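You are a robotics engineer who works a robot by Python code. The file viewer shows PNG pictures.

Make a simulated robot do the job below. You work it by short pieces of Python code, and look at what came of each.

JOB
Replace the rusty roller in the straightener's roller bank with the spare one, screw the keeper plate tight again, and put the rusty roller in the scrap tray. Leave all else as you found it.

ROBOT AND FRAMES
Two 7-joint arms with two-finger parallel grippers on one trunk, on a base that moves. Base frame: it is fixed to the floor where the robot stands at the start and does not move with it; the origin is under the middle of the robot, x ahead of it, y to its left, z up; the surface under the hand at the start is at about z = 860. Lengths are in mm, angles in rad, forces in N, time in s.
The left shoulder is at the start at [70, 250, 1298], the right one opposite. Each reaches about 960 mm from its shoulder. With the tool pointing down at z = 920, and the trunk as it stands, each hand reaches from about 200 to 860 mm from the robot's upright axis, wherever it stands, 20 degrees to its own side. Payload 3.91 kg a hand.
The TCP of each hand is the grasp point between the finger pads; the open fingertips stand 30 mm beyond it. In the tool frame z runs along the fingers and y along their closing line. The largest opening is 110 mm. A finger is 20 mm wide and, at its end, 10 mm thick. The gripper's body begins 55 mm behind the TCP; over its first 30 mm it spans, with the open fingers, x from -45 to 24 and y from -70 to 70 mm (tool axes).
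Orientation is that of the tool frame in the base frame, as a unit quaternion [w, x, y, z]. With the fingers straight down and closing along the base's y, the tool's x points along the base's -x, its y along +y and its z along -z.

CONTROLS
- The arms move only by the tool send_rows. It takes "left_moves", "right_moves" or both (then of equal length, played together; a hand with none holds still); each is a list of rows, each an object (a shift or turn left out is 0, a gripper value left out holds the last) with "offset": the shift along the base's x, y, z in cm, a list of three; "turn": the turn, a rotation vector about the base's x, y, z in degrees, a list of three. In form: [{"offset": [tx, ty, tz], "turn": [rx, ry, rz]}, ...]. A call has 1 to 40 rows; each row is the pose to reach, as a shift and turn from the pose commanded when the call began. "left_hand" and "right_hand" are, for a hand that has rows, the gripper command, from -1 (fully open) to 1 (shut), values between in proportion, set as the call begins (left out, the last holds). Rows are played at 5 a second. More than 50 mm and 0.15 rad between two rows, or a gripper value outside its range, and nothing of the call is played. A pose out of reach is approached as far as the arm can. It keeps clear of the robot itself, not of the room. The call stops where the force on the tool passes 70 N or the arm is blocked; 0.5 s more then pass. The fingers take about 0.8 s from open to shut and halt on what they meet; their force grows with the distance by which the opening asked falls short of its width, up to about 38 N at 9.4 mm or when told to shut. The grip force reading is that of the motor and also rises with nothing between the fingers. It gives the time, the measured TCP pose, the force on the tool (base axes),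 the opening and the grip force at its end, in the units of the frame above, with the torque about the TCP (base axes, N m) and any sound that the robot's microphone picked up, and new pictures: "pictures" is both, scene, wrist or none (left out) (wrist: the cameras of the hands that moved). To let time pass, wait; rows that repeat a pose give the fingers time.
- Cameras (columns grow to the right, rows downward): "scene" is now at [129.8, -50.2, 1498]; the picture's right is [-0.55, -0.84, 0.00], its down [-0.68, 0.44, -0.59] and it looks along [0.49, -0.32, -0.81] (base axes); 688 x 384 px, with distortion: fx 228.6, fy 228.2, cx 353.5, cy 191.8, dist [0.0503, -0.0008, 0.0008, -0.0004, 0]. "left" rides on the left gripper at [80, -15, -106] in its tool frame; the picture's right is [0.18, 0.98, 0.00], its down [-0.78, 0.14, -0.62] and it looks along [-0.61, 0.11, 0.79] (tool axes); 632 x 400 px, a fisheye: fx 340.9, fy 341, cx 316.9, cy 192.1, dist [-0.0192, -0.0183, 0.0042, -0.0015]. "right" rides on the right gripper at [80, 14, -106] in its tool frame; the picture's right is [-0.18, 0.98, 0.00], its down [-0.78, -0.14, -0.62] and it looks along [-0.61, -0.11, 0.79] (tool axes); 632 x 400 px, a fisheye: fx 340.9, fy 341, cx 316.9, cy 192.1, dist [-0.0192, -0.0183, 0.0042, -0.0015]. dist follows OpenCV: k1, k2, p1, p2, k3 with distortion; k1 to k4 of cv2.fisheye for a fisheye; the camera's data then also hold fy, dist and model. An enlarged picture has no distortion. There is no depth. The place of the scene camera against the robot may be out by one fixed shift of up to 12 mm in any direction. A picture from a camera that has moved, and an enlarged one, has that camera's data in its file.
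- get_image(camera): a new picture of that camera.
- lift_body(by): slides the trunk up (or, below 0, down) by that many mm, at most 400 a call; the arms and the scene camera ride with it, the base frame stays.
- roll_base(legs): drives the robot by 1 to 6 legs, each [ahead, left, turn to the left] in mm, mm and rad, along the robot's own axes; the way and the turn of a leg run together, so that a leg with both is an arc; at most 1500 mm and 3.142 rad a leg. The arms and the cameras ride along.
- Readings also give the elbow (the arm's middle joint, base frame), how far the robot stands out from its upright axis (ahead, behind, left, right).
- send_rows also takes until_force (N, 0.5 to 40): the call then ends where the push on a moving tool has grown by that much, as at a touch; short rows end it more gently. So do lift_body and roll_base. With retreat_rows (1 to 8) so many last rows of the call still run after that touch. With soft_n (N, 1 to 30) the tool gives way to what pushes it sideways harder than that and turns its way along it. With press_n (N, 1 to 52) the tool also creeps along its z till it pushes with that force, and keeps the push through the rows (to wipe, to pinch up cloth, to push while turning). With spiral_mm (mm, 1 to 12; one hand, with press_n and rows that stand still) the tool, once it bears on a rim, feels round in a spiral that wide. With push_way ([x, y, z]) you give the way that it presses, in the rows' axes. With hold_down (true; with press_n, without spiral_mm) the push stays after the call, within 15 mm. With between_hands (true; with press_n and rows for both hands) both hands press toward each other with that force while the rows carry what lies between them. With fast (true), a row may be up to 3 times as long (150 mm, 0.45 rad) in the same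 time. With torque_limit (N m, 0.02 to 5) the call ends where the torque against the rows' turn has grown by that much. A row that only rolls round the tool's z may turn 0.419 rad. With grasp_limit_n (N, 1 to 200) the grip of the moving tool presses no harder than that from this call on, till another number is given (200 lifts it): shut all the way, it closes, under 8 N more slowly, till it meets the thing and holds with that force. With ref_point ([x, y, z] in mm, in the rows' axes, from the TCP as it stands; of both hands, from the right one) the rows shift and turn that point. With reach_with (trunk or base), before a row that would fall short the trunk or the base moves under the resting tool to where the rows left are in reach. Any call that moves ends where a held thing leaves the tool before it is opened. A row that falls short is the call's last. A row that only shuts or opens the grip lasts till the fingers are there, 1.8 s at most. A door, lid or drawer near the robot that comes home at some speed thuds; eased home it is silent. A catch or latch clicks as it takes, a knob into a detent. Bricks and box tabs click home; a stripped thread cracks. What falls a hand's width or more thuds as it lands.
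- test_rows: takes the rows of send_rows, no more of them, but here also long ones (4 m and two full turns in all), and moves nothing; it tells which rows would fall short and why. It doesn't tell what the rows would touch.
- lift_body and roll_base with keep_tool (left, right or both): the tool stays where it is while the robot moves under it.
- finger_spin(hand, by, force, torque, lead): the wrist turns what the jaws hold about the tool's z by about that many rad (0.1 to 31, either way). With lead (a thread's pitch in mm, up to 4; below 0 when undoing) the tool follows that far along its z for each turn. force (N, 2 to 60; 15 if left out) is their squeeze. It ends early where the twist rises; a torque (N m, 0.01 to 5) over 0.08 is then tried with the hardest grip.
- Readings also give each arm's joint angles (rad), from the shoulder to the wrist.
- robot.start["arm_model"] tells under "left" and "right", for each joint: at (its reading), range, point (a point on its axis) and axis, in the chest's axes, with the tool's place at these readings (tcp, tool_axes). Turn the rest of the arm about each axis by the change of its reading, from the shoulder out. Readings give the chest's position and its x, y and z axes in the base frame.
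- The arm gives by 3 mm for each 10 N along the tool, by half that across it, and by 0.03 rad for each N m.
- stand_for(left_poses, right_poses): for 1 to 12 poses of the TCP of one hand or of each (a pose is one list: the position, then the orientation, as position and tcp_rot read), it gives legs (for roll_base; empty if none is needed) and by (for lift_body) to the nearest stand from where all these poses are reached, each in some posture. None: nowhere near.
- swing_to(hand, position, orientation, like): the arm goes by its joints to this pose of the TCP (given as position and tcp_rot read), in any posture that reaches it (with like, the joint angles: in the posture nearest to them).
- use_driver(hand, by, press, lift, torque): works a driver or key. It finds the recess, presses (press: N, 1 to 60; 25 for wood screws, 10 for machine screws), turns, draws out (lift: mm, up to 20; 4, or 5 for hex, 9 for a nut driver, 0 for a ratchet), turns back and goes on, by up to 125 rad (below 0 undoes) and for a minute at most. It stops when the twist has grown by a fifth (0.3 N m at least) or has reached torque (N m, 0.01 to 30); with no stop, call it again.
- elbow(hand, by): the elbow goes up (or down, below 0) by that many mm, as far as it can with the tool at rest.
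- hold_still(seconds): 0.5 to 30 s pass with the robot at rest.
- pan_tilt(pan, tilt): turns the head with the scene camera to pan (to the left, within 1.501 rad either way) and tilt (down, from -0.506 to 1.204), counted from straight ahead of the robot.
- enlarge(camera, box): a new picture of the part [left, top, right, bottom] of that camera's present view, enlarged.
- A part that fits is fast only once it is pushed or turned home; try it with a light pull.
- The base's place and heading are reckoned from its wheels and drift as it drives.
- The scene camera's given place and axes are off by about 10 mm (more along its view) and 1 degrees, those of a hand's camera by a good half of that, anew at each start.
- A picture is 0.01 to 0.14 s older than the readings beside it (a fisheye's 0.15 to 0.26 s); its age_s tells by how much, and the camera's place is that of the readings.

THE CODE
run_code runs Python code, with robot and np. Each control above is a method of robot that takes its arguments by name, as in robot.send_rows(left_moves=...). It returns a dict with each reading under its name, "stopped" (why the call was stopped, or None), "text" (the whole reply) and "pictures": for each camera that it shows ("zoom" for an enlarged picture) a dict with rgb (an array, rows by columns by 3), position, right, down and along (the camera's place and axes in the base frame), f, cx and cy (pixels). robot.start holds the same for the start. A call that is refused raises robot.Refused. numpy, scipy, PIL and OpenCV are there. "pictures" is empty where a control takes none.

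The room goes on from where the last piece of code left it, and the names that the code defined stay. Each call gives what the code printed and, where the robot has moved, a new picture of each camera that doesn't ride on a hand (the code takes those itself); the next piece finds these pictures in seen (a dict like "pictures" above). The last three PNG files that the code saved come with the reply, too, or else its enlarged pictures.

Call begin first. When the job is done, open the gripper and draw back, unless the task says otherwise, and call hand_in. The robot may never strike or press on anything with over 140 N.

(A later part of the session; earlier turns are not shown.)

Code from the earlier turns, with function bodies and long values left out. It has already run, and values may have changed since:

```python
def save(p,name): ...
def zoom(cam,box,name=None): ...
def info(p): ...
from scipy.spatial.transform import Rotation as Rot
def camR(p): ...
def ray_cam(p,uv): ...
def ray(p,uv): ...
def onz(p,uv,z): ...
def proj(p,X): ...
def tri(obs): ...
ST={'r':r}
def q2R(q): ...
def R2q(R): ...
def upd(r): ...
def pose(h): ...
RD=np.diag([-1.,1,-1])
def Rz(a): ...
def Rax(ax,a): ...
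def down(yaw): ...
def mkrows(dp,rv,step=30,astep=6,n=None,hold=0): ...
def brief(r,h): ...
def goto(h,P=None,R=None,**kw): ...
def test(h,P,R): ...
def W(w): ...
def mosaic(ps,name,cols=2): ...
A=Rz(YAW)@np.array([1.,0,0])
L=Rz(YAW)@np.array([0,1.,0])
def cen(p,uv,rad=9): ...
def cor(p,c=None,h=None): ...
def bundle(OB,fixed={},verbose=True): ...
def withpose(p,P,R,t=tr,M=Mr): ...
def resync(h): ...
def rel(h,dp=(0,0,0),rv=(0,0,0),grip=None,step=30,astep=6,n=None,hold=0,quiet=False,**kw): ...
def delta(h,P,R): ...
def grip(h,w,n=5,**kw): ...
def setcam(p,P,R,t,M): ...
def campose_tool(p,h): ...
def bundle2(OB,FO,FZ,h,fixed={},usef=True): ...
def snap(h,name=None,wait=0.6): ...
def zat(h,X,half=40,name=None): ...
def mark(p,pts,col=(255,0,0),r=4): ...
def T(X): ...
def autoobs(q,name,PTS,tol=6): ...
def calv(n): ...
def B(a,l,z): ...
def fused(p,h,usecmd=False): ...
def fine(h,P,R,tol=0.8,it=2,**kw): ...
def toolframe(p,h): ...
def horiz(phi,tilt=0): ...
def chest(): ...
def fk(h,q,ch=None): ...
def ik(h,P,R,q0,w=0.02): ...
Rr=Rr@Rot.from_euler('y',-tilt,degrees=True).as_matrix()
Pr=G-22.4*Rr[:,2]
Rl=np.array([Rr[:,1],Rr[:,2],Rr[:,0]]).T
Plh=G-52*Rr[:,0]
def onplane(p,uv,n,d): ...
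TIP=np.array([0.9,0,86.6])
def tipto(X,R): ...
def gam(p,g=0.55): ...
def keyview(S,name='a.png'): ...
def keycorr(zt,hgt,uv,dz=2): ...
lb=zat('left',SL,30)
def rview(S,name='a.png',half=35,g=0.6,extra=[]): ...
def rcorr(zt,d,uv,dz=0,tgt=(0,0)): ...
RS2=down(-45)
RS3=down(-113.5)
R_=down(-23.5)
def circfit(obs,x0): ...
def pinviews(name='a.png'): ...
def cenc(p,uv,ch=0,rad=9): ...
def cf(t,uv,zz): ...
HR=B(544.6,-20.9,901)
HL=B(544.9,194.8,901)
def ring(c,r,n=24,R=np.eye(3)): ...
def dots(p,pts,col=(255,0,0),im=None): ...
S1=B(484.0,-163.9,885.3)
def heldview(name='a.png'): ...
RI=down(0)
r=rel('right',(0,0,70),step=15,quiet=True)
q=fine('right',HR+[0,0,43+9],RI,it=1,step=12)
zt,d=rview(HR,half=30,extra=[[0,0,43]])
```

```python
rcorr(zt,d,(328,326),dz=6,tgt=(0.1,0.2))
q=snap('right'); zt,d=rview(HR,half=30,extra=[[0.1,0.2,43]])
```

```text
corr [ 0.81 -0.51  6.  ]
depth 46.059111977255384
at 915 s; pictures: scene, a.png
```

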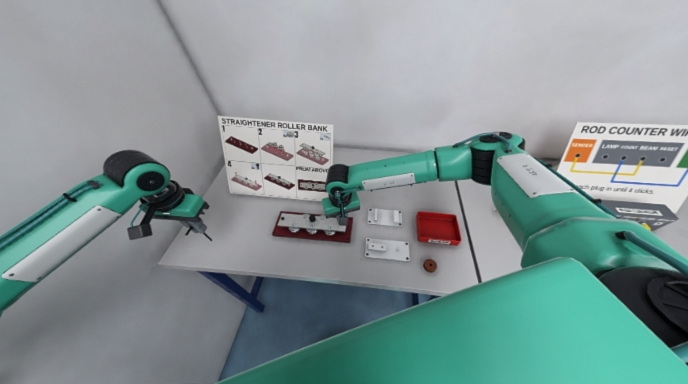

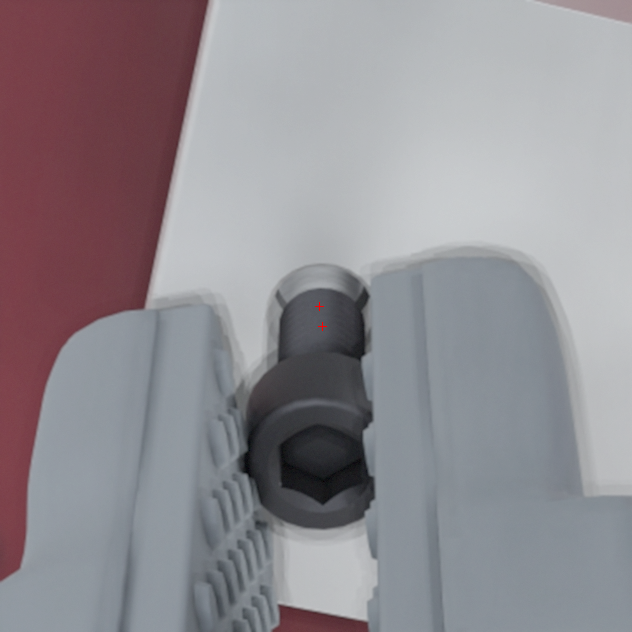

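```python
r=rel('right',(0,0,-13),n=26,until_force=3)
r=upd(robot.hold_still(seconds=1)); print(r['right_mean force'],r['right_moment'],r['right_position'])
if r['right_position'][2]<939:
    r=rel('right',(0,0,0),(0,0,-270),n=34,press_n=3,torque_limit=0.2)
    r=upd(robot.hold_still(seconds=1)); print(r['right_mean force'],r['right_moment'],r['right_position'],r['right_joint angles'])
    r=rel('right',(0,0,3),n=8,until_force=6)
    r=upd(robot.hold_still(seconds=1)); print(r['right_mean force'],r['right_moment'],r['right_position'])
q=snap('right'); print(T(q['fused'][0])); zt,d=rview(HR,half=30)
```

```text
right t 919.2 pos [ 489.5 -237.   937.3] q [0.001, -0.001, 1.0, -0.002] F [2.4, -0.2, 0.5] M [0.0, -0.1, -0.01] w 8.5 g 21.7 stop stopped in row 18 (right hand): the force on the tool changed by as much as was asked; the commanded pose now lies on the row's line, as far along as the tool got
   > right joints allow a turn about the tool's z of: [5.585, -1.047]
   > stopped in row 18 (right hand): the force on the tool changed by as much as was asked; the commanded pose now lies on the row's line, as far along as the tool got
   read-cmd [-1.66 -1.05  2.92] [-0.16 -0.1  -0.05]
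   (resynced)
[3.17, -0.32, 0.0] [-0.02, -0.11, -0.01] [489.5, -237.0, 937.3]
right t 927.4 pos [ 490.5 -237.9  936.5] q [-0.003, 0.709, -0.705, 0.003] F [6.3, -4.0, 3.0] M [-0.16, -0.16, 0.03] w 8.5 g 22.0 stop None
   > right joints allow a turn about the tool's z of: [0.873, -5.76]
   read-cmd [ 1.  -0.9 -0.8] [-0.11 -0.26  0.21]
   (resynced)
[5.51, -4.5, 3.57] [-0.13, -0.17, 0.03] [490.5, -237.9, 936.5] [0.634, 0.422, -0.96, 1.655, -2.403, 1.695, 2.471]
right t 930.6 pos [ 490.5 -237.8  936.5] q [-0.002, 0.708, -0.707, 0.003] F [3.7, -1.0, -0.5] M [0.01, -0.08, 0.01] w 8.5 g 21.7 stop stopped in row 8 (right hand): the force on the tool changed by as much as was asked; the commanded pose now lies on the row's line, as far along as the tool got
   > right joints allow a turn about the tool's z of: [0.873, -5.76]
   > stopped in row 8 (right hand): the force on the tool changed by as much as was asked; the commanded pose now lies on the row's line, as far along as the tool got
   read-cmd [ 0.   0.1 -3. ] [-0.08  0.08 -0.24]
   (resynced)
[4.34, -2.46, -0.4] [-0.08, -0.12, -0.02] [490.6, -237.8, 936.5]
[544.77 -21.73 936.06]
depth 35.061493609681975
at 932 s; pictures: scene, a.png
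```

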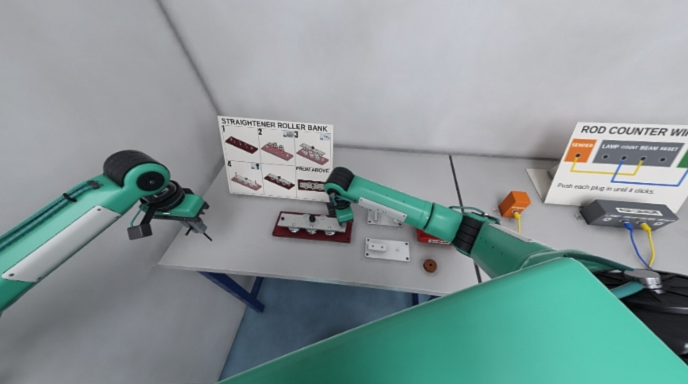

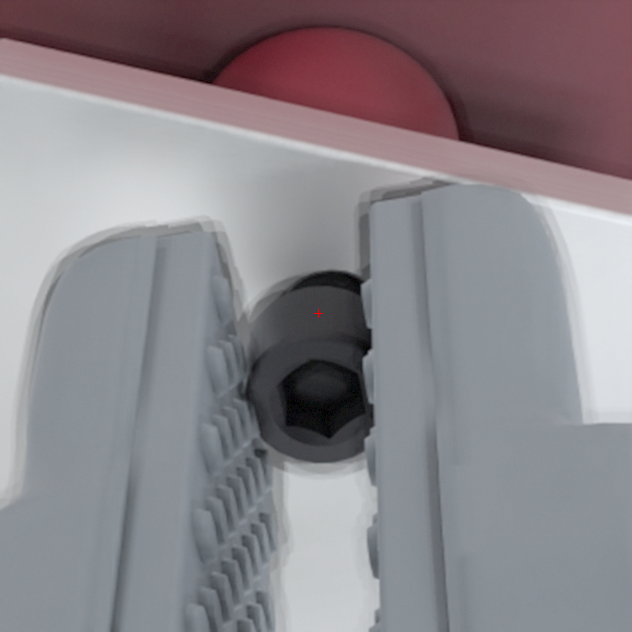

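```python
r=rel('right',(0.9,-0.5,0),n=2,hold=4); print(r.get('right_mean force'))
r=rel('right',(0,0,2.5),n=8,until_force=6)
r=upd(robot.hold_still(seconds=1)); print(r['right_mean force'],r['right_moment'],r['right_position'])
```

```text
right t 933.5 pos [ 490.6 -237.8  936.5] q [0.001, 0.708, -0.706, 0.002] F [4.6, -2.4, -0.2] M [-0.11, -0.11, -0.03] w 8.5 g 21.0 stop None
   > right joints allow a turn about the tool's z of: [0.873, -5.76]
   read-cmd [-0.8  0.5  0. ] [-0.16  0.32  0.08]
[4.91, -3.4, -0.16]
right t 935.3 pos [ 490.6 -237.8  936.6] q [0.001, 0.708, -0.706, 0.002] F [5.7, -3.5, -2.2] M [-0.12, -0.15, -0.05] w 8.5 g 21.6 stop None
   > right joints allow a turn about the tool's z of: [0.873, -5.76]
   read-cmd [-0.8  0.5 -2.4] [-0.16  0.32  0.08]
[5.19, -3.05, -2.26] [-0.09, -0.15, -0.03] [490.6, -237.8, 936.6]
at 936 s; pictures: scene
```

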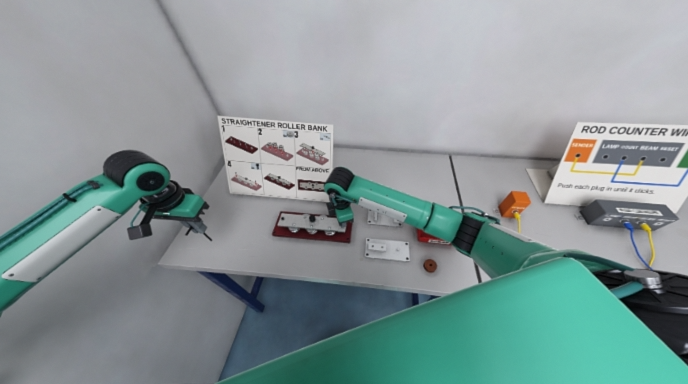

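```python
r=rel('right',(1.3,-0.8,0),n=3,hold=5); print(r.get('right_mean force'))
r=rel('right',(0,0,1.5),n=4,hold=4); print(r.get('right_mean force'))
```

```text
right t 938.0 pos [ 490.7 -237.9  936.6] q [0.001, 0.708, -0.706, 0.001] F [4.6, -0.2, -5.2] M [-0.02, -0.11, -0.01] w 8.5 g 22.1 stop None
   > right joints allow a turn about the tool's z of: [0.873, -5.76]
   read-cmd [-2.   1.2 -2.4] [-0.08  0.4   0.08]
[4.19, -0.38, -5.19]
right t 939.7 pos [ 490.7 -237.8  936.6] q [0.001, 0.708, -0.706, 0.001] F [5.2, 0.0, -7.9] M [-0.03, -0.13, 0.02] w 8.5 g 21.7 stop None
   > right joints allow a turn about the tool's z of: [0.873, -5.76]
   read-cmd [-2.   1.3 -3.9] [-0.08  0.4   0.08]
   (resynced)
[4.51, -0.25, -7.26]
at 940 s; pictures: scene
```

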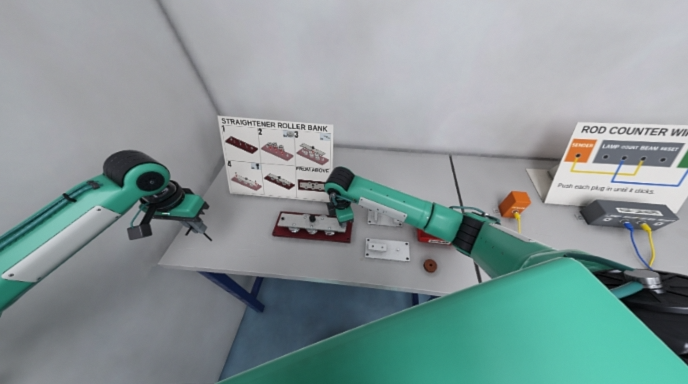

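```python
r=rel('right',(0,0,-3),n=4,hold=3); print(r.get('right_mean force'))
r=grip('right',20,n=4,quiet=True); resync('right')
r=rel('right',(0,0,0),(0,0,220),astep=12,quiet=True)
q=snap('right'); print(T(q['fused'][0])); zt,d=rview(HR+[0,0,10],'b.png')
```

```text
right t 941.2 pos [ 490.7 -237.8  936.6] q [0.001, 0.708, -0.706, 0.0] F [-0.6, -1.7, -2.7] M [-0.07, -0.01, 0.0] w 8.5 g 21.3 stop None
   > right joints allow a turn about the tool's z of: [0.873, -5.76]
   read-cmd [0. 0. 3.] [ 0.08  0.08 -0.  ]
[-0.21, -2.06, -3.15]
[545.32 -22.97 936.71]
depth 25.71386550808984
at 948 s; pictures: scene, b.png
```

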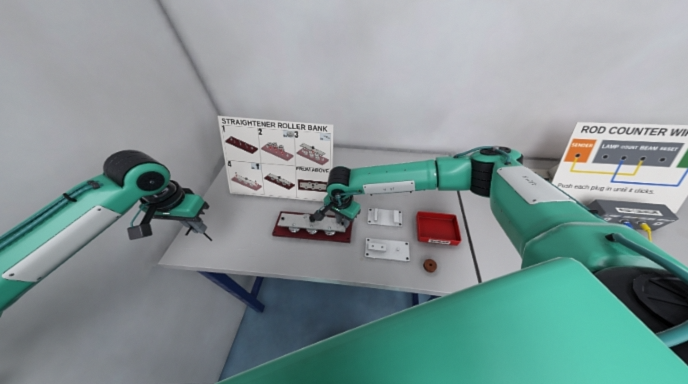

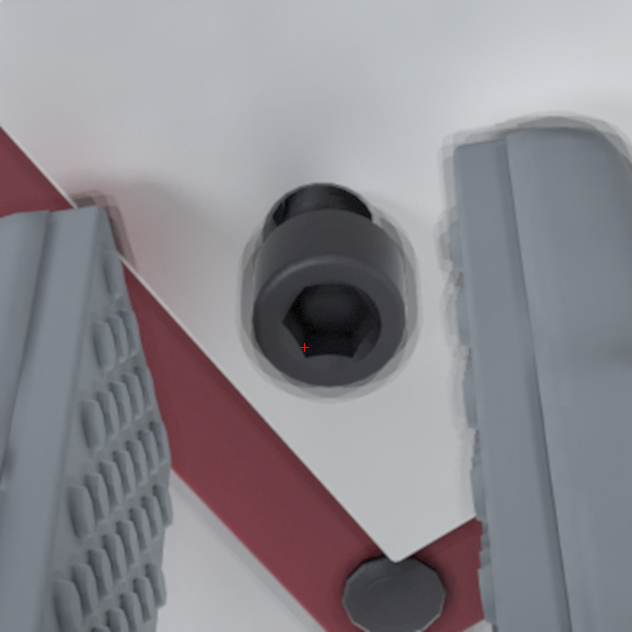

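```python
rcorr(zt,d,(329,321),dz=0.7)
q=snap('right'); print(T(q['fused'][0])); zt,d=rview(HR+[0,0,10],'b.png')
```

```text
corr [1.61 1.9  0.7 ]
[544.56 -19.22 935.31]
depth 24.314979100236997
at 949 s; pictures: scene, b.png
```

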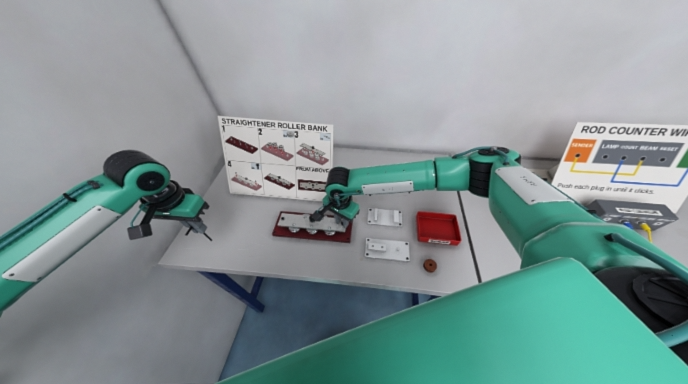

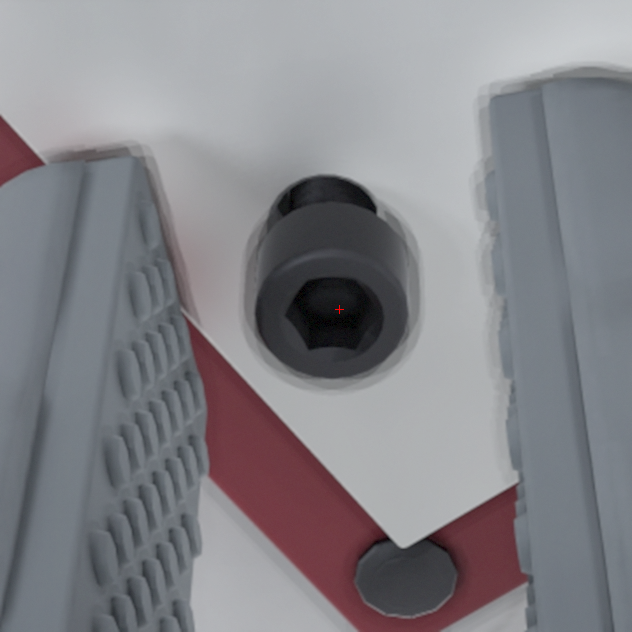

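```python
rcorr(zt,d,(332,314),dz=0)
r=upd(robot.finger_spin(hand='right',by=18,force=15,lead=1.0)); brief(r,'right'); resync('right'); print(r['right_joint angles'])
q=snap('right'); print(T(q['fused'][0])); zt,d=rview(HR+[0,0,7.2])
```

```text
corr [-0.26 -0.52  0.  ]
right t 1004.5 pos [ 490.5 -236.8  932.1] q [0.001, 1.0, -0.021, -0.001] F [-0.4, -0.1, 0.1] M [0.02, 0.02, 0.0] w 16.5 g 0.0 stop None
   > fingers rolled: 17.994
   > strokes: 7
[0.855, 0.515, -1.285, 1.642, -2.189, 1.513, 1.096]
[544.07 -21.52 932.47]
depth 24.26795224196485
at 1005 s; pictures: scene, a.png
```

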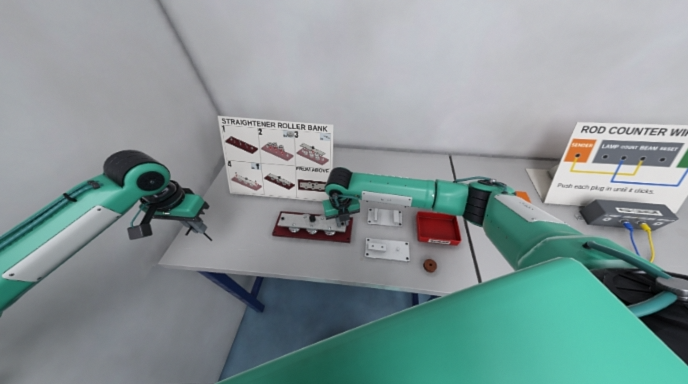

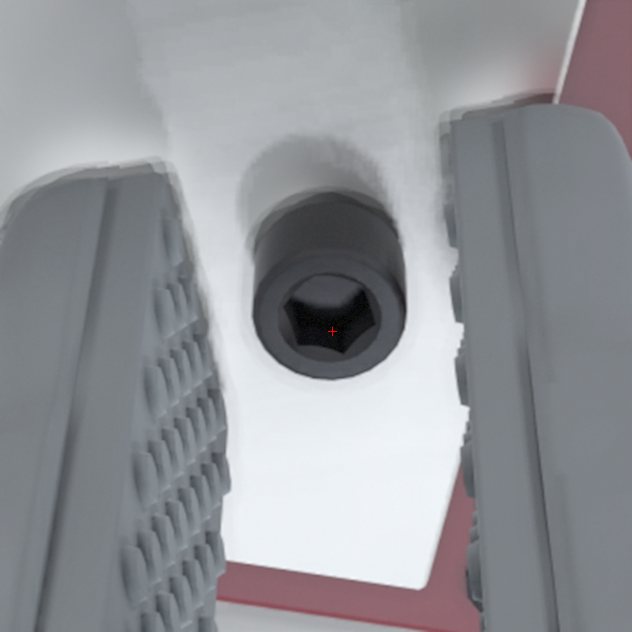

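```python
r=rel('right',(0,0,0),(0,0,120),astep=12,quiet=True)
q=snap('right'); print(T(q['fused'][0]))
r=rel('right',(0,0,933.8-q['fused'][0][2]),n=2,hold=2,quiet=True)
r=upd(robot.finger_spin(hand='right',by=14,force=15,lead=1.0)); brief(r,'right'); resync('right'); print(r['right_joint angles'])
q=snap('right'); print(T(q['fused'][0])); zt,d=rview(HR+[0,0,6])
```

```text
[545.48 -21.57 931.86]
right t 1055.5 pos [ 491.4 -238.2  934.8] q [0.001, 0.953, 0.304, -0.005] F [-0.8, 0.2, -1.3] M [-0.01, 0.02, -0.01] w 16.3 g 0.0 stop None
   > fingers rolled: 13.998
   > strokes: 7
[0.932, 0.529, -1.388, 1.641, -2.122, 1.464, 0.478]
[545.08 -21.9  934.7 ]
depth 27.695873964781185
at 1056 s; pictures: scene, a.png
```

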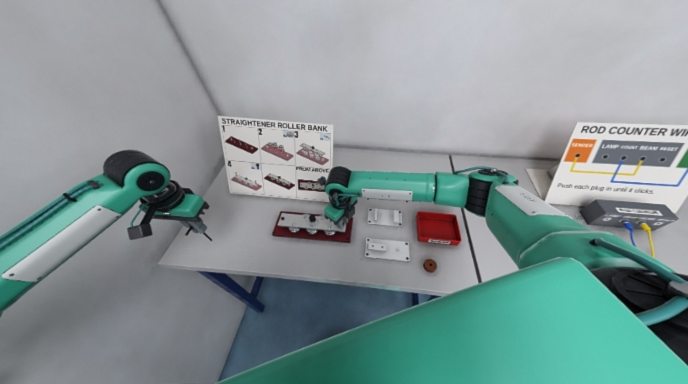

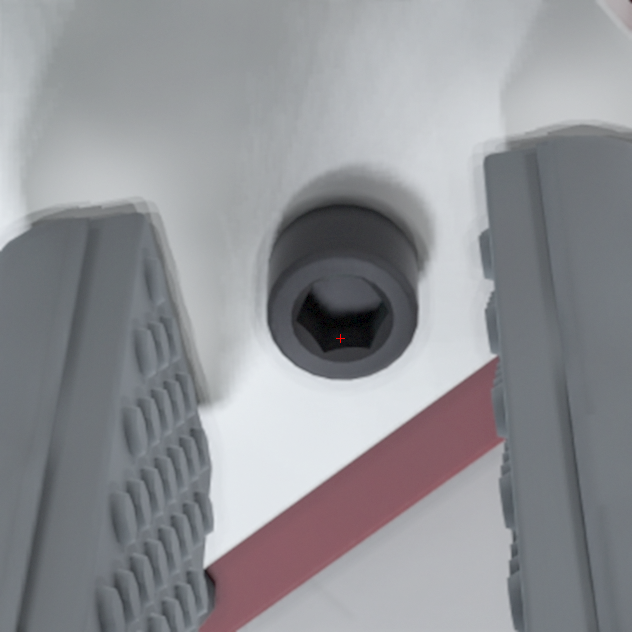

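```python
r=rel('right',(0,0,15),step=5,quiet=True)
r=rel('right',(0,0,50),step=20,quiet=True)
goto('right',HL+[0,0,95],RS2,step=25,quiet=True); print(ST['r']['right_joint angles'])
q=fine('right',HL+[0,0,42],RS2,it=0,step=15,grip=W(20))
q=fine('right',HL+[0,0,33],RS2,it=1,step=4)
zt,d=rview(HL+[0,0,7.4])
```

```text
[1.213, 0.019, -1.548, 1.098, -1.895, 1.421, -1.258]
right at [546.08 197.04 942.12] err [-1.18 -2.24  0.88] [-0.13 -0.37  0.45]
right at [544.93 194.41 934.09] err [-0.03  0.39 -0.09] [ 0.15 -0.   -0.13]
depth 25.686798454036193
at 1065 s; pictures: scene, a.png
```

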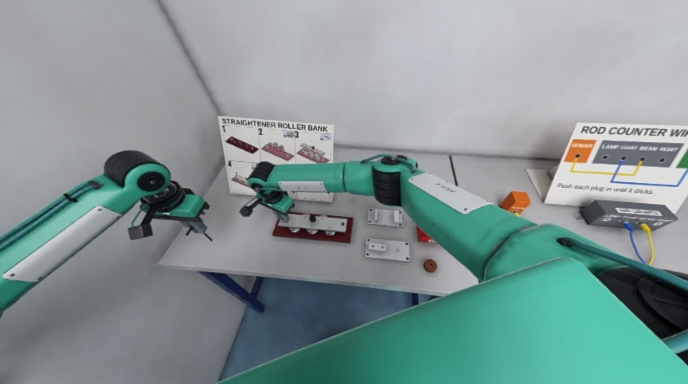

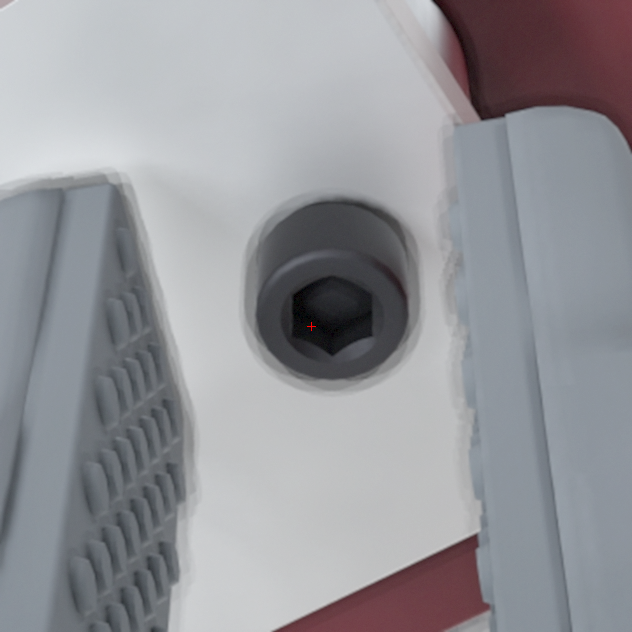

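```python
rcorr(zt,d,(332,315),dz=0.3)
r=upd(robot.finger_spin(hand='right',by=13,force=20,lead=1.0)); brief(r,'right'); resync('right'); print(r['right_joint angles'])
q=snap('right'); print(T(q['fused'][0])); zt,d=rview(HL+[0,0,6])
```

```text
corr [0.56 1.46 0.3 ]
right t 1100.7 pos [577.2 -38.2 932.1] q [-0.001, -0.606, 0.795, -0.003] F [0.1, 0.0, 0.1] M [0.0, 0.01, -0.01] w 16.1 g 0.0 stop it turns too hard, or the strokes slip, at about 0.13 N m
   > fingers rolled: 9.774
   > strokes: 5
   > stopped: it turns too hard, or the strokes slip, at about 0.13 N m
[1.004, -0.037, -1.328, 0.983, -2.189, 1.459, 2.824]
[544.26 194.98 931.68]
depth 24.6780724416775
at 1101 s; pictures: scene, a.png
```

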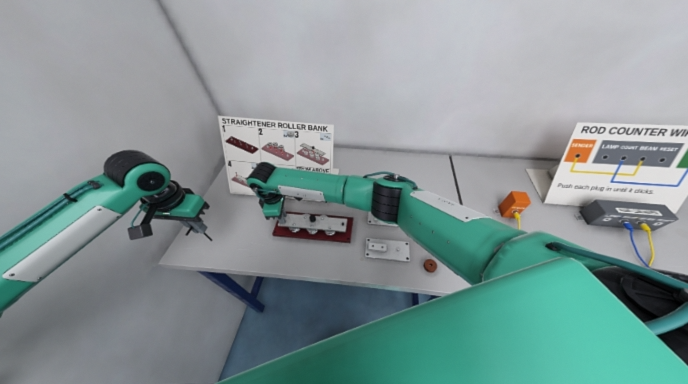

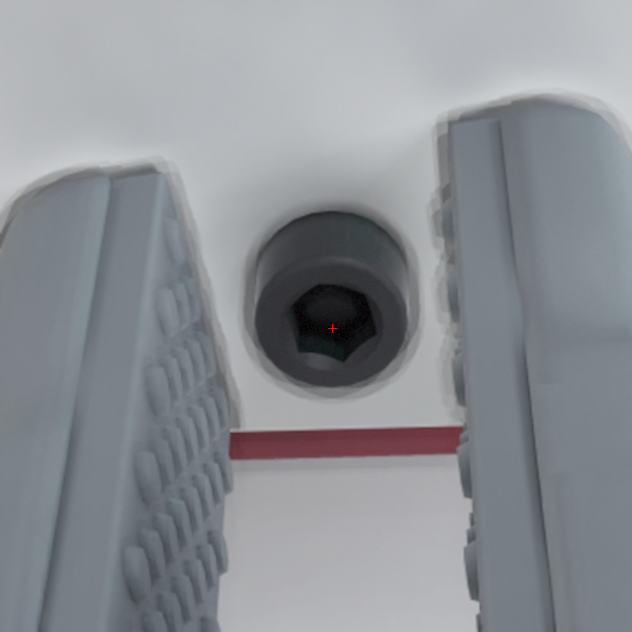

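```python
r=rel('right',(0,0,15),step=5,quiet=True)
r=rel('right',(0,0,60),step=20,quiet=True)
r=rel('right',B(-60,-150,20),(0,0,110),step=25,astep=8,quiet=True)
goto('right',B(500,-330,1060),down(-60),step=25,astep=7,quiet=True); print(ST['r']['right_joint angles'],ST['r']['right_elbow'])
SL=HL+[0,0,6.3]; SR=HR+[0,0,6.3]
goto('left',B(500,270,1080),R_,quiet=True)
q=fine('left',tipto(SL+[0,0,25]+50*L+5*A,R_),R_,it=0); lb3=zat('left',SL,30)
P,R=q['fused']; zk=zat('left',P+R@[0,0,65],45); zkt=toolframe(zk,'left')
mosaic([gam(lb),gam(lb3),mark({**zkt,'rgb':gam(zk)},[TIP,TIP+[2.89,0,0],[33.24,-0.28,-4.5]])],'a.png')
```

```text
[1.243, 1.433, -1.677, 2.265, -1.89, 1.271, -1.206] [88.2, -765.6, 1365.3]
left at [ 551.28  243.08 1018.12] err [-0.48  1.72  0.78] [ 0.21 -0.04  0.1 ]
at 1115 s; pictures: scene, a.png
```

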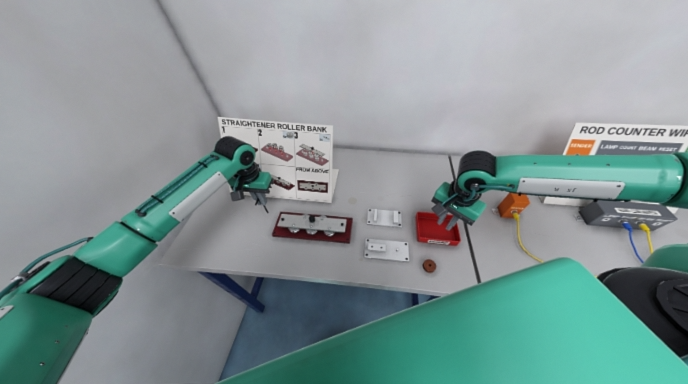

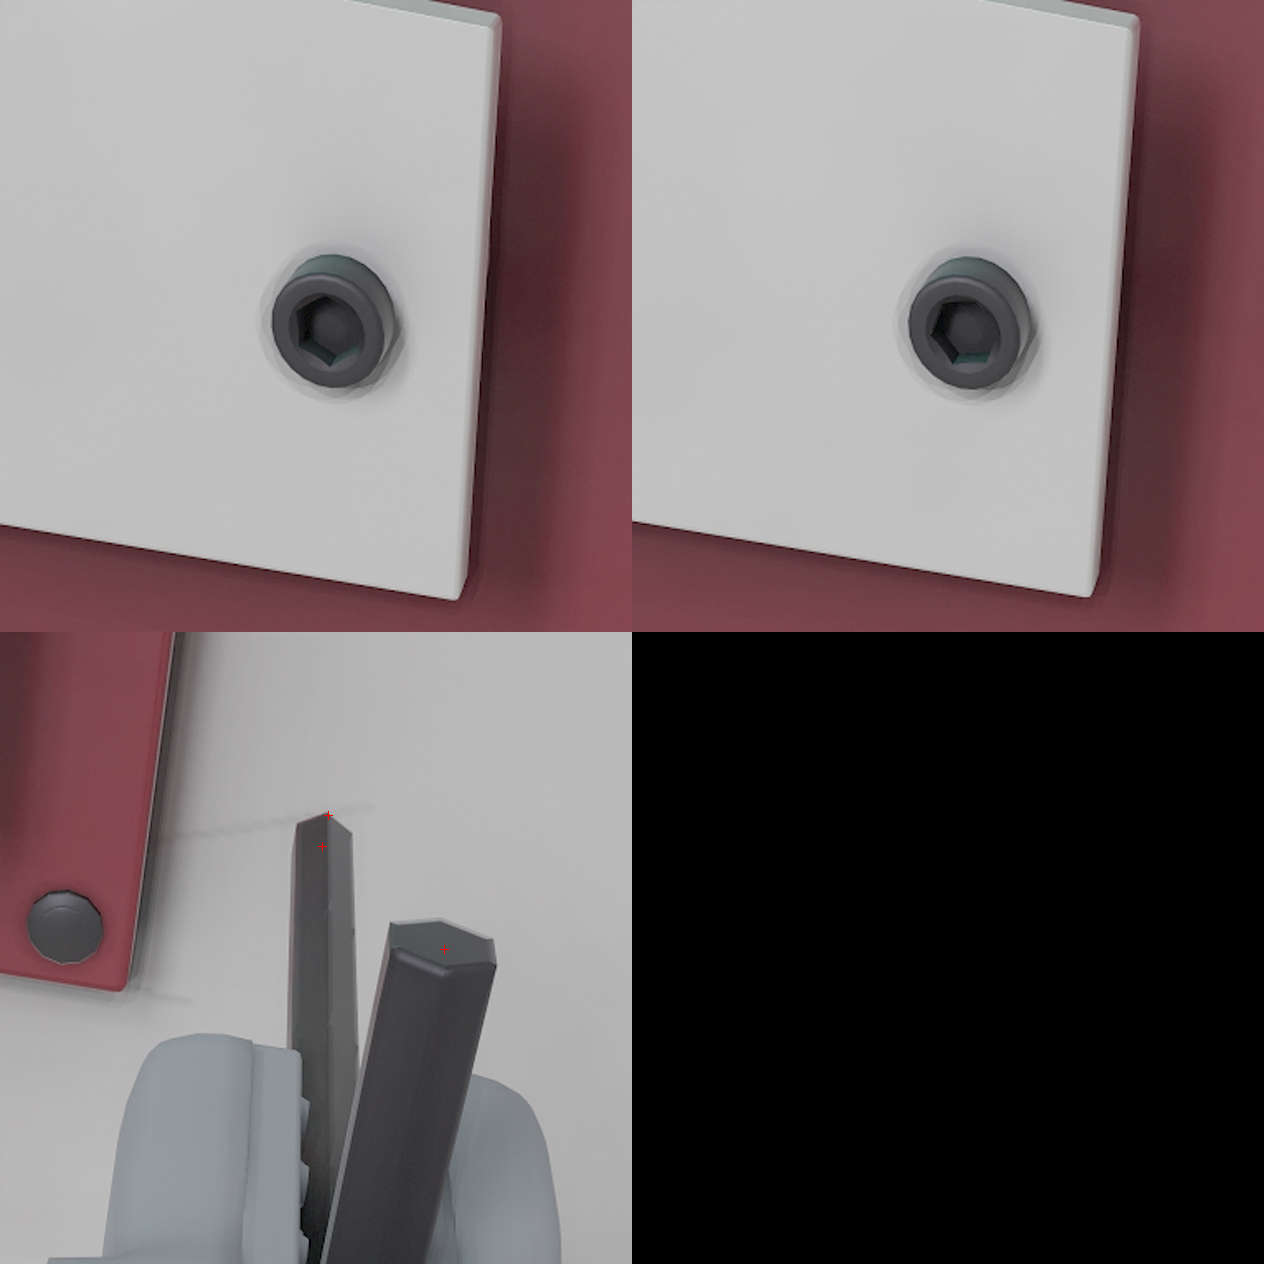

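```python
def hexang(z,pts,zz=907.3):
    hx=onz(z,pts,zz); c=hx.mean(0); hx=T(hx-c); ang=np.degrees(np.arctan2(hx[:,1],hx[:,0]))%60
    a0=np.degrees(np.angle(np.exp(6j*np.radians(ang)).mean()))/6; print(ang,a0%60,T(c)); return a0%60,c
aL,c=hexang(lb3,[(954-632,365),(989-632,363),(1001-632,331),(978-632,300),(943-632,302),(930-632,333)])
RK=down(-23.5+aL)
q=fine('left',tipto(SL+[0,0,20],RK),RK,it=0,step=15)
q=fine('left',tipto(SL+[0,0,7],RK),RK,it=1,step=5)
zt,hgt=keyview(SL)
```

```text
[42.66 42.93 42.34 42.25 42.53 40.76] 42.246318490065505 [544.8  195.05 907.3 ]
left at [ 545.73  198.19 1013.53] err [-0.16 -2.79  0.37] [ 0.04 -0.09 -0.11]
left at [ 547.04  194.99 1000.9 ] err [-1.47  0.41 -0.  ] [-0.01 -0.06 -0.12]
height 7.004672730786865
at 1121 s; pictures: scene, a.png
```

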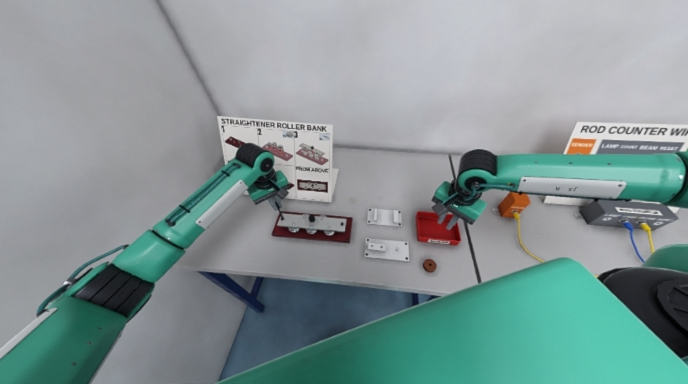

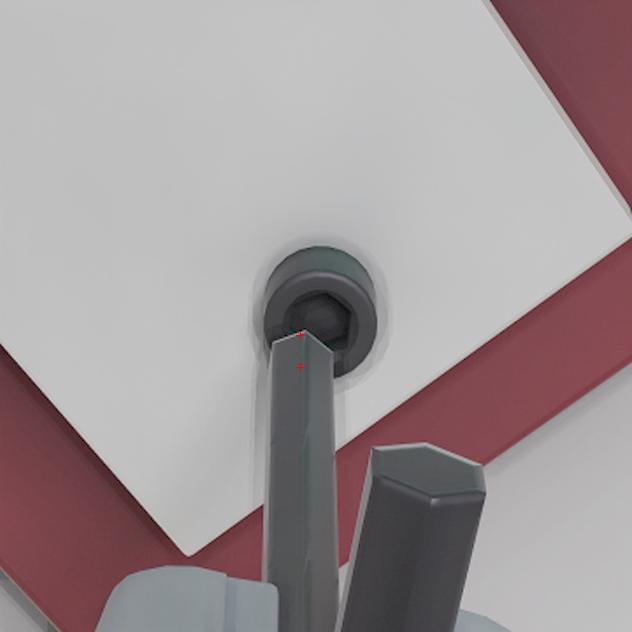

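```python
keycorr(zt,hgt,(321,323),dz=3.5)
q=snap('left'); zt,hgt=keyview(SL)
```

```text
corr [1.3  1.57 3.5 ]
height 3.4549952958581116
at 1122 s; pictures: scene, a.png
```

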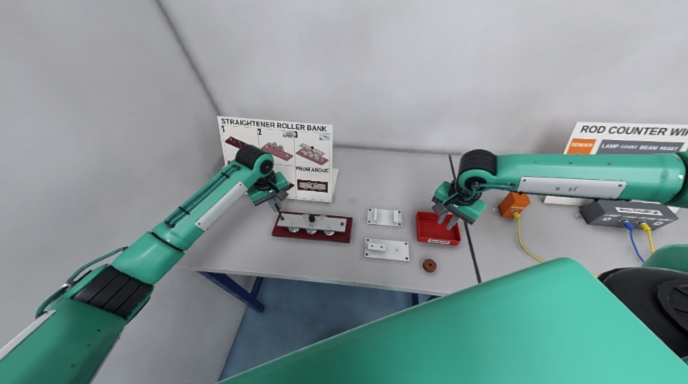

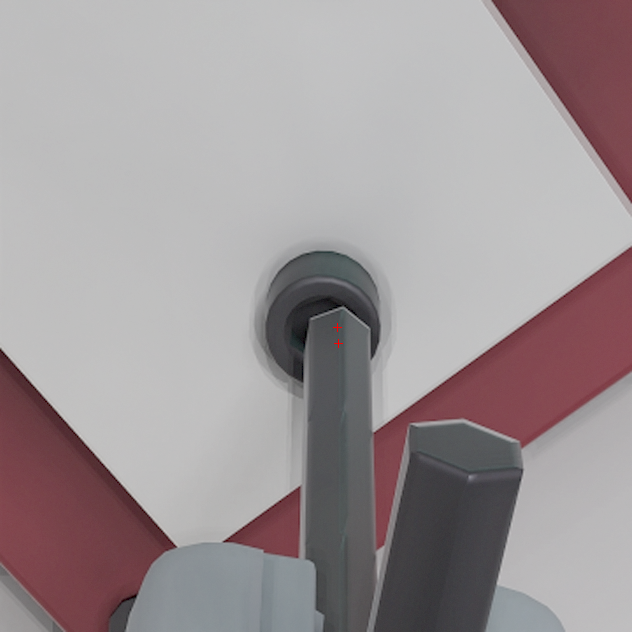

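```python
keycorr(zt,hgt,(326,330),dz=-1.5)
r=upd(robot.use_driver(hand='left',by=3,press=10,lift=5,torque=1.0)); brief(r,'left'); resync('left')
q=snap('left'); print(T(q['fused'][0]+q['fused'][1]@TIP), np.degrees(Rot.from_matrix(q['fused'][1]@RD.T).as_rotvec()))
zt,hgt=keyview(SL)
```

```text
corr [-0.42 -0.9  -1.5 ]
left t 1137.8 pos [577.4 -39.4 991.5] q [0.0, 0.641, 0.767, -0.001] F [-1.0, -0.1, -0.1] M [-0.01, 0.06, 0.06] w 4.1 g 38.2 stop the grip bears no more twist
   > turned: 1.292
   > stopped: the grip bears no more twist
[545.33 194.93 904.16] [ -0.18  -0.07 -79.67]
height -3.1419053415982034
at 1138 s; pictures: scene, a.png
```

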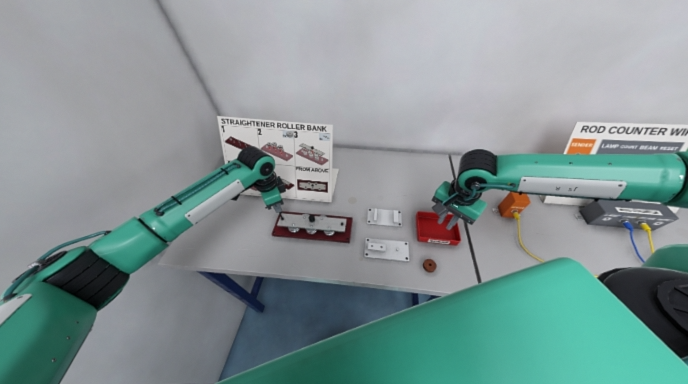

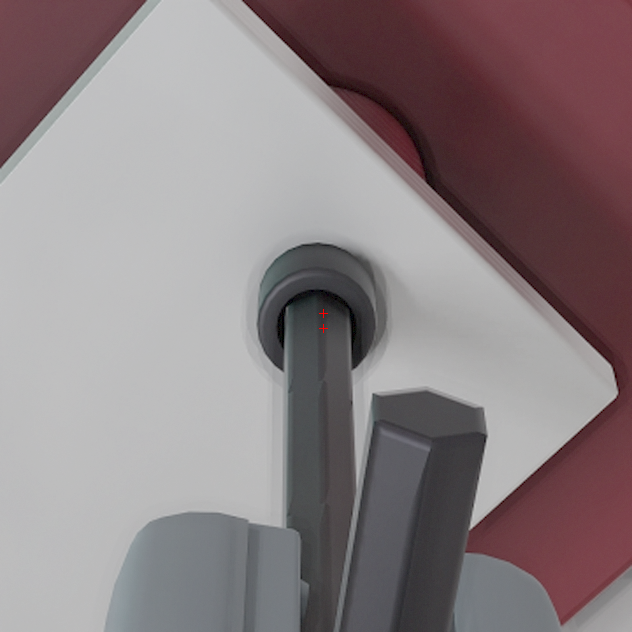

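```python
def yawof(h): return np.degrees(Rot.from_matrix(pose(h)[1]@RD.T).as_rotvec())[2]
def twist(step,n,stopw=5.2,stopm=1.2):
    for i in range(n):
        ref=(pose('left')[1]@TIP).tolist()
        r=rel('left',(0,0,0),(0,0,step),n=2,hold=3,quiet=True,ref_point=ref)
        print('yaw %.1f'%yawof('left'),'M',r['left_moment'],'F',r.get('left_mean force'),'w',r['left_gripper_width'],'g',r['left_grasp_force'])
        if r['left_gripper_width']>stopw or abs(r['left_moment'][2])>stopm: break
r=rel('left',(0,0,-1.5),n=3,hold=3); print(r.get('left_mean force'))
twist(-3,9)
```

```text
left t 1139.6 pos [577.1 -39.8 991.5] q [0.0, 0.641, 0.768, 0.001] F [-0.9, 1.9, 4.6] M [0.15, 0.07, 0.06] w 4.1 g 37.8 stop None
   > left joints allow a turn about the tool's z of: [2.618, -4.189]
   read-cmd [-0.3 -0.4  1.5] [ 0.18 -0.15  0.07]
[-0.6, 1.19, 4.36]
yaw -82.5 M [0.13, 0.04, 0.09] F [-0.83, 1.18, 4.81] w 4.1 g 38.4
yaw -85.5 M [0.12, -0.01, 0.19] F [-0.37, 1.03, 4.58] w 4.2 g 37.8
yaw -88.4 M [0.02, -0.08, 0.26] F [-0.34, 1.04, 4.1] w 4.8 g 38.2
yaw -91.6 M [0.03, -0.13, 0.23] F [-0.05, 0.11, 3.53] w 4.8 g 38.0
yaw -94.8 M [-0.07, -0.04, 0.1] F [-0.15, -0.24, 3.28] w 4.8 g 38.4
yaw -97.7 M [0.03, -0.08, 0.26] F [-0.63, -0.58, 3.54] w 4.8 g 37.9
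yaw -100.5 M [0.08, -0.03, 0.27] F [-1.77, 0.61, 4.06] w 4.8 g 37.8
yaw -103.8 M [0.03, -0.1, 0.21] F [1.2, 0.24, 3.59] w 4.8 g 37.7
yaw -106.6 M [0.04, -0.16, 0.21] F [0.93, 1.16, 3.82] w 4.8 g 38.1
at 1150 s; pictures: scene
```

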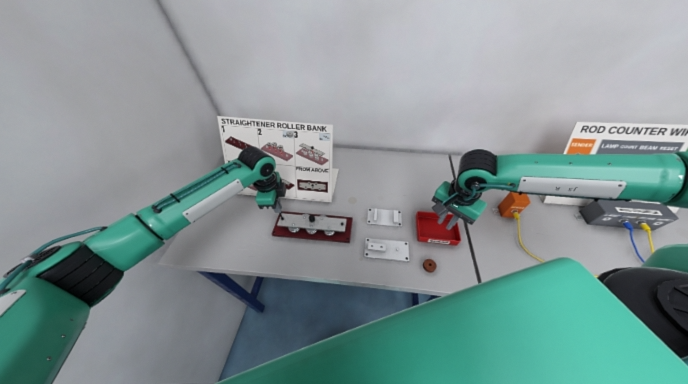

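```python
q=snap('left'); print(T(q['fused'][0]+q['fused'][1]@TIP), ST['r']['left_moment'])
P,R=q['fused']; zk=zat('left',P+R@[0,0,65],45); zkt=toolframe(zk,'left')
save({'rgb':mark({**zkt,'rgb':gam(zk)},[TIP,TIP+[2.89,0,0],[33.24,-0.28,-4.5]])},'a.png')
```

```text
[544.5  195.16 903.34] [0.05, -0.09, 0.19]
at 1150 s; pictures: scene, a.png
```

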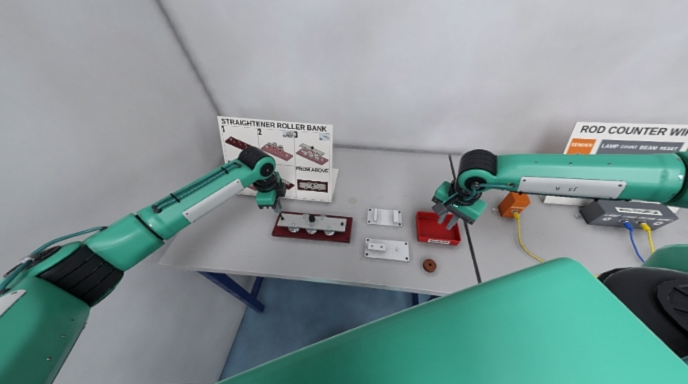

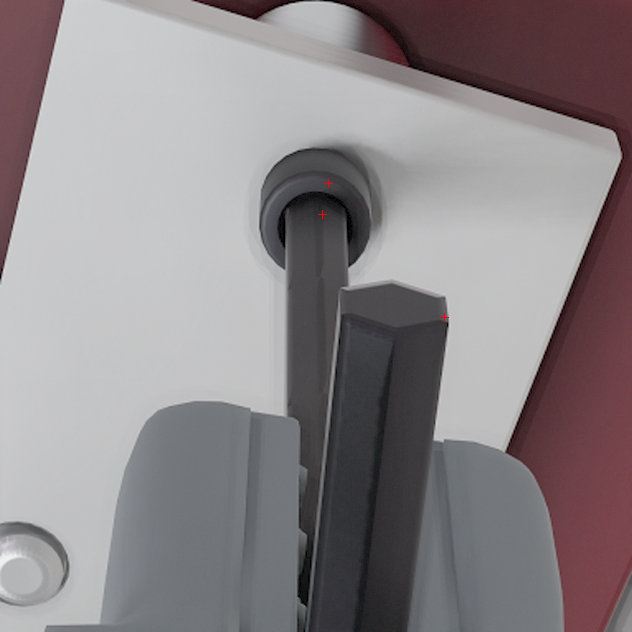

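```python
twist(-4,14,stopw=5.7,stopm=0.9)
q=snap('left'); print(T(q['fused'][0]+q['fused'][1]@TIP), ST['r']['left_moment'])
P,R=q['fused']; zk=zat('left',P+R@[0,0,65],45); zkt=toolframe(zk,'left')
save({'rgb':mark({**zkt,'rgb':gam(zk)},[TIP,TIP+[2.89,0,0],[33.24,-0.28,-4.5]])},'a.png')
```

```text
yaw -110.6 M [-0.09, -0.23, 0.29] F [0.35, -1.23, 1.91] w 4.8 g 38.1
yaw -114.7 M [-0.1, -0.18, 0.31] F [-0.92, -1.86, 2.95] w 5.2 g 37.3
yaw -118.4 M [-0.17, -0.25, 0.28] F [0.72, -1.96, 2.58] w 5.2 g 38.1
yaw -122.5 M [-0.13, -0.21, 0.33] F [-1.81, -1.54, 2.5] w 5.6 g 38.0
yaw -126.3 M [-0.16, -0.28, 0.36] F [0.12, -1.76, 4.43] w 6.0 g 38.2
[546.33 194.42 903.3 ] [-0.12, -0.23, 0.3]
at 1156 s; pictures: scene, a.png
```

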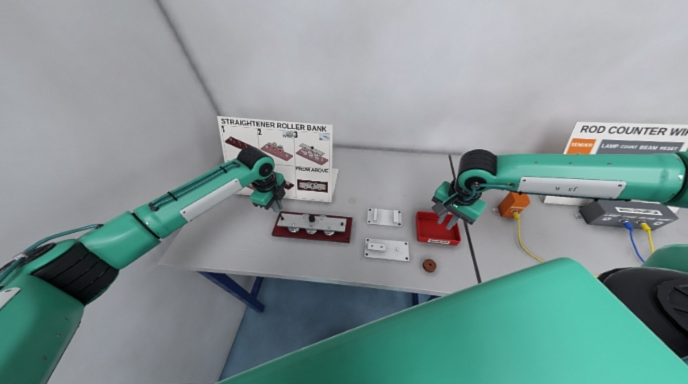

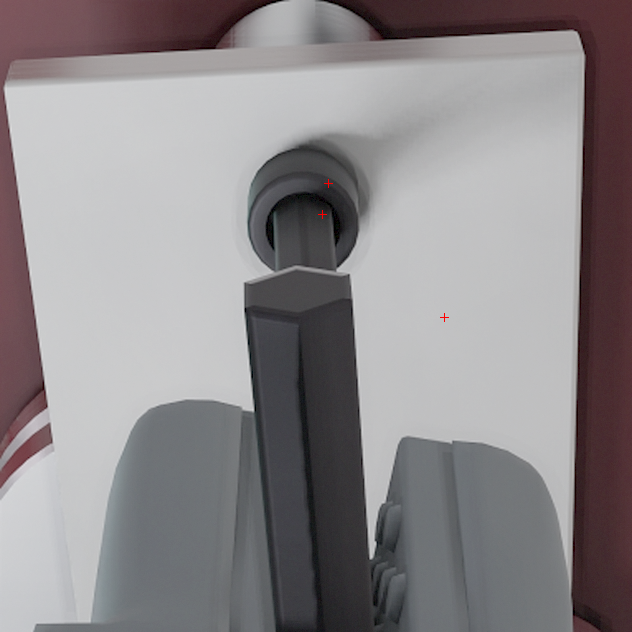

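```python
for i in range(8):
    ref=(pose('left')[1]@TIP).tolist()
    r=rel('left',(0,0,0),(0,0,3),n=2,hold=3,quiet=True,ref_point=ref)
    print('yaw %.1f'%yawof('left'),'M',r['left_moment'],'F',r.get('left_mean force'),'w',r['left_gripper_width'])
    if r['left_moment'][2]<0.04: break
YL_END=yawof('left')
r=rel('left',(0,0,12),n=16,until_force=15)
r=rel('left',(0,0,15),n=3,quiet=True)
q=snap('left'); P,R=q['fused']; zk=zat('left',P+R@[0,0,65],45); zkt=toolframe(zk,'left')
q=fine('left',tipto(SL+[0,0,25]+50*L+5*A,R_),R_,it=0); lb4=zat('left',SL,30)
mosaic([mark({**zkt,'rgb':gam(zk)},[TIP,TIP+[2.89,0,0],[33.24,-0.28,-4.5]]),gam(lb4)],'a.png')
```

```text
yaw -123.8 M [-0.11, -0.16, 0.26] F [0.04, -1.22, 4.02] w 5.3
yaw -120.8 M [0.04, 0.0, 0.2] F [-0.8, -0.07, 5.42] w 4.8
yaw -118.0 M [0.01, -0.03, 0.1] F [1.51, -1.43, 2.89] w 4.0
yaw -115.2 M [0.01, 0.04, -0.01] F [-0.16, 0.05, 3.23] w 4.0
left t 1164.2 pos [ 576.3  -39.8 1000.5] q [0.001, 0.844, 0.537, -0.003] F [0.3, 0.1, 0.0] M [0.0, 0.0, -0.02] w 4.0 g 37.8 stop None
   > left joints allow a turn about the tool's z of: [1.92, -4.712]
   read-cmd [-0.58 -0.76 -1.5 ] [-0.25  0.12 -0.29]
left at [ 551.78  244.88 1017.49] err [-0.98 -0.08  1.41] [ 0.   -0.01  0.36]
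at 1170 s; pictures: scene, a.png
```

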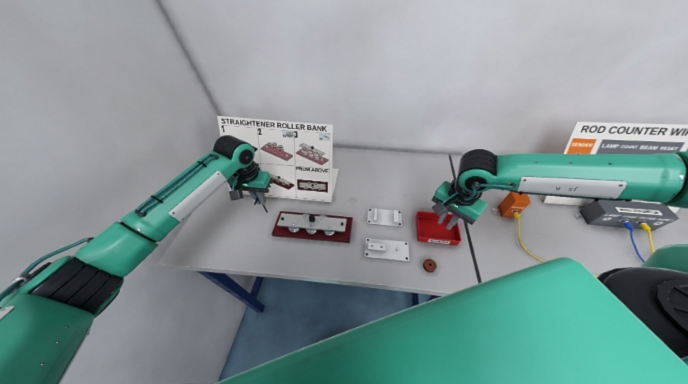

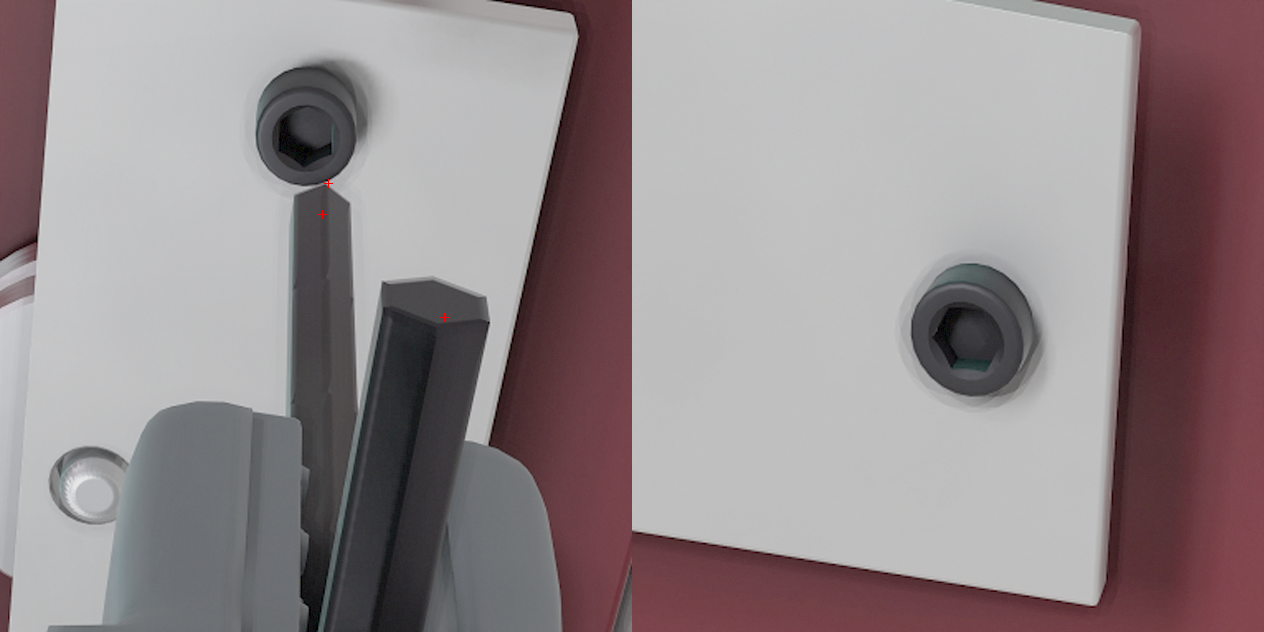

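```python
aL,c=hexang(lb4,[(953-632,371),(989-632,372),(1005-632,342),(984-632,309),(948-632,307),(932-632,336)])
goto('left',tipto(SL+[0,0,60]-20*L,R_),R_,quiet=True)
goto('left',tipto(SR+[0,0,55]+50*L,R_),R_,quiet=True)
q=fine('left',tipto(SR+[0,0,25]+40*L+5*A,R_),R_,it=0); rb3=zat('left',SR,30)
save({'rgb':gam(rb3)},'a.png')
goto('left',B(470,30,1090),R_,quiet=True)
print(test('left',Plh,Rl)); 
r=goto('left',Plh,Rl,quiet=True); print(r['left_joint angles'],T(r['left_elbow']))
print(test('right',B(500,-300,1070),down(-160)))
r=goto('right',B(500,-300,1070),down(-160),quiet=True); print(r['right_joint angles'])
print(test('right',Pr-50*Rr[:,2],Rr))
```

```text
[36.28 36.75 36.11 35.91 36.51 34.05] 35.936441387892245 [544.83 194.87 907.3 ]
left t 1172.6 pos [ 511.8 -188.  1052.4] q [0.0, 0.202, 0.979, 0.002] F [-0.7, -0.3, -1.0] M [0.0, -0.02, 0.04] w 4.0 g 38.1 stop None
   > left joints allow a turn about the tool's z of: [3.84, -2.443]
   read-cmd [-0.06  2.83  3.5 ] [ 0.22 -0.05  0.18]
   (resynced)
left at [ 553.07   16.56 1017.64] err [-2.57  2.54  1.26] [-0.09  0.05 -0.18]
every row is in reach
[0.391, 0.468, -0.981, 2.135, 0.681, -0.857, 1.496] [  32.16  336.32 1057.1 ]
every row is in reach
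[1.201, 1.358, -1.581, 2.278, -1.876, 1.342, 0.604]
every row is in reach
at 1182 s; pictures: scene, a.png
```

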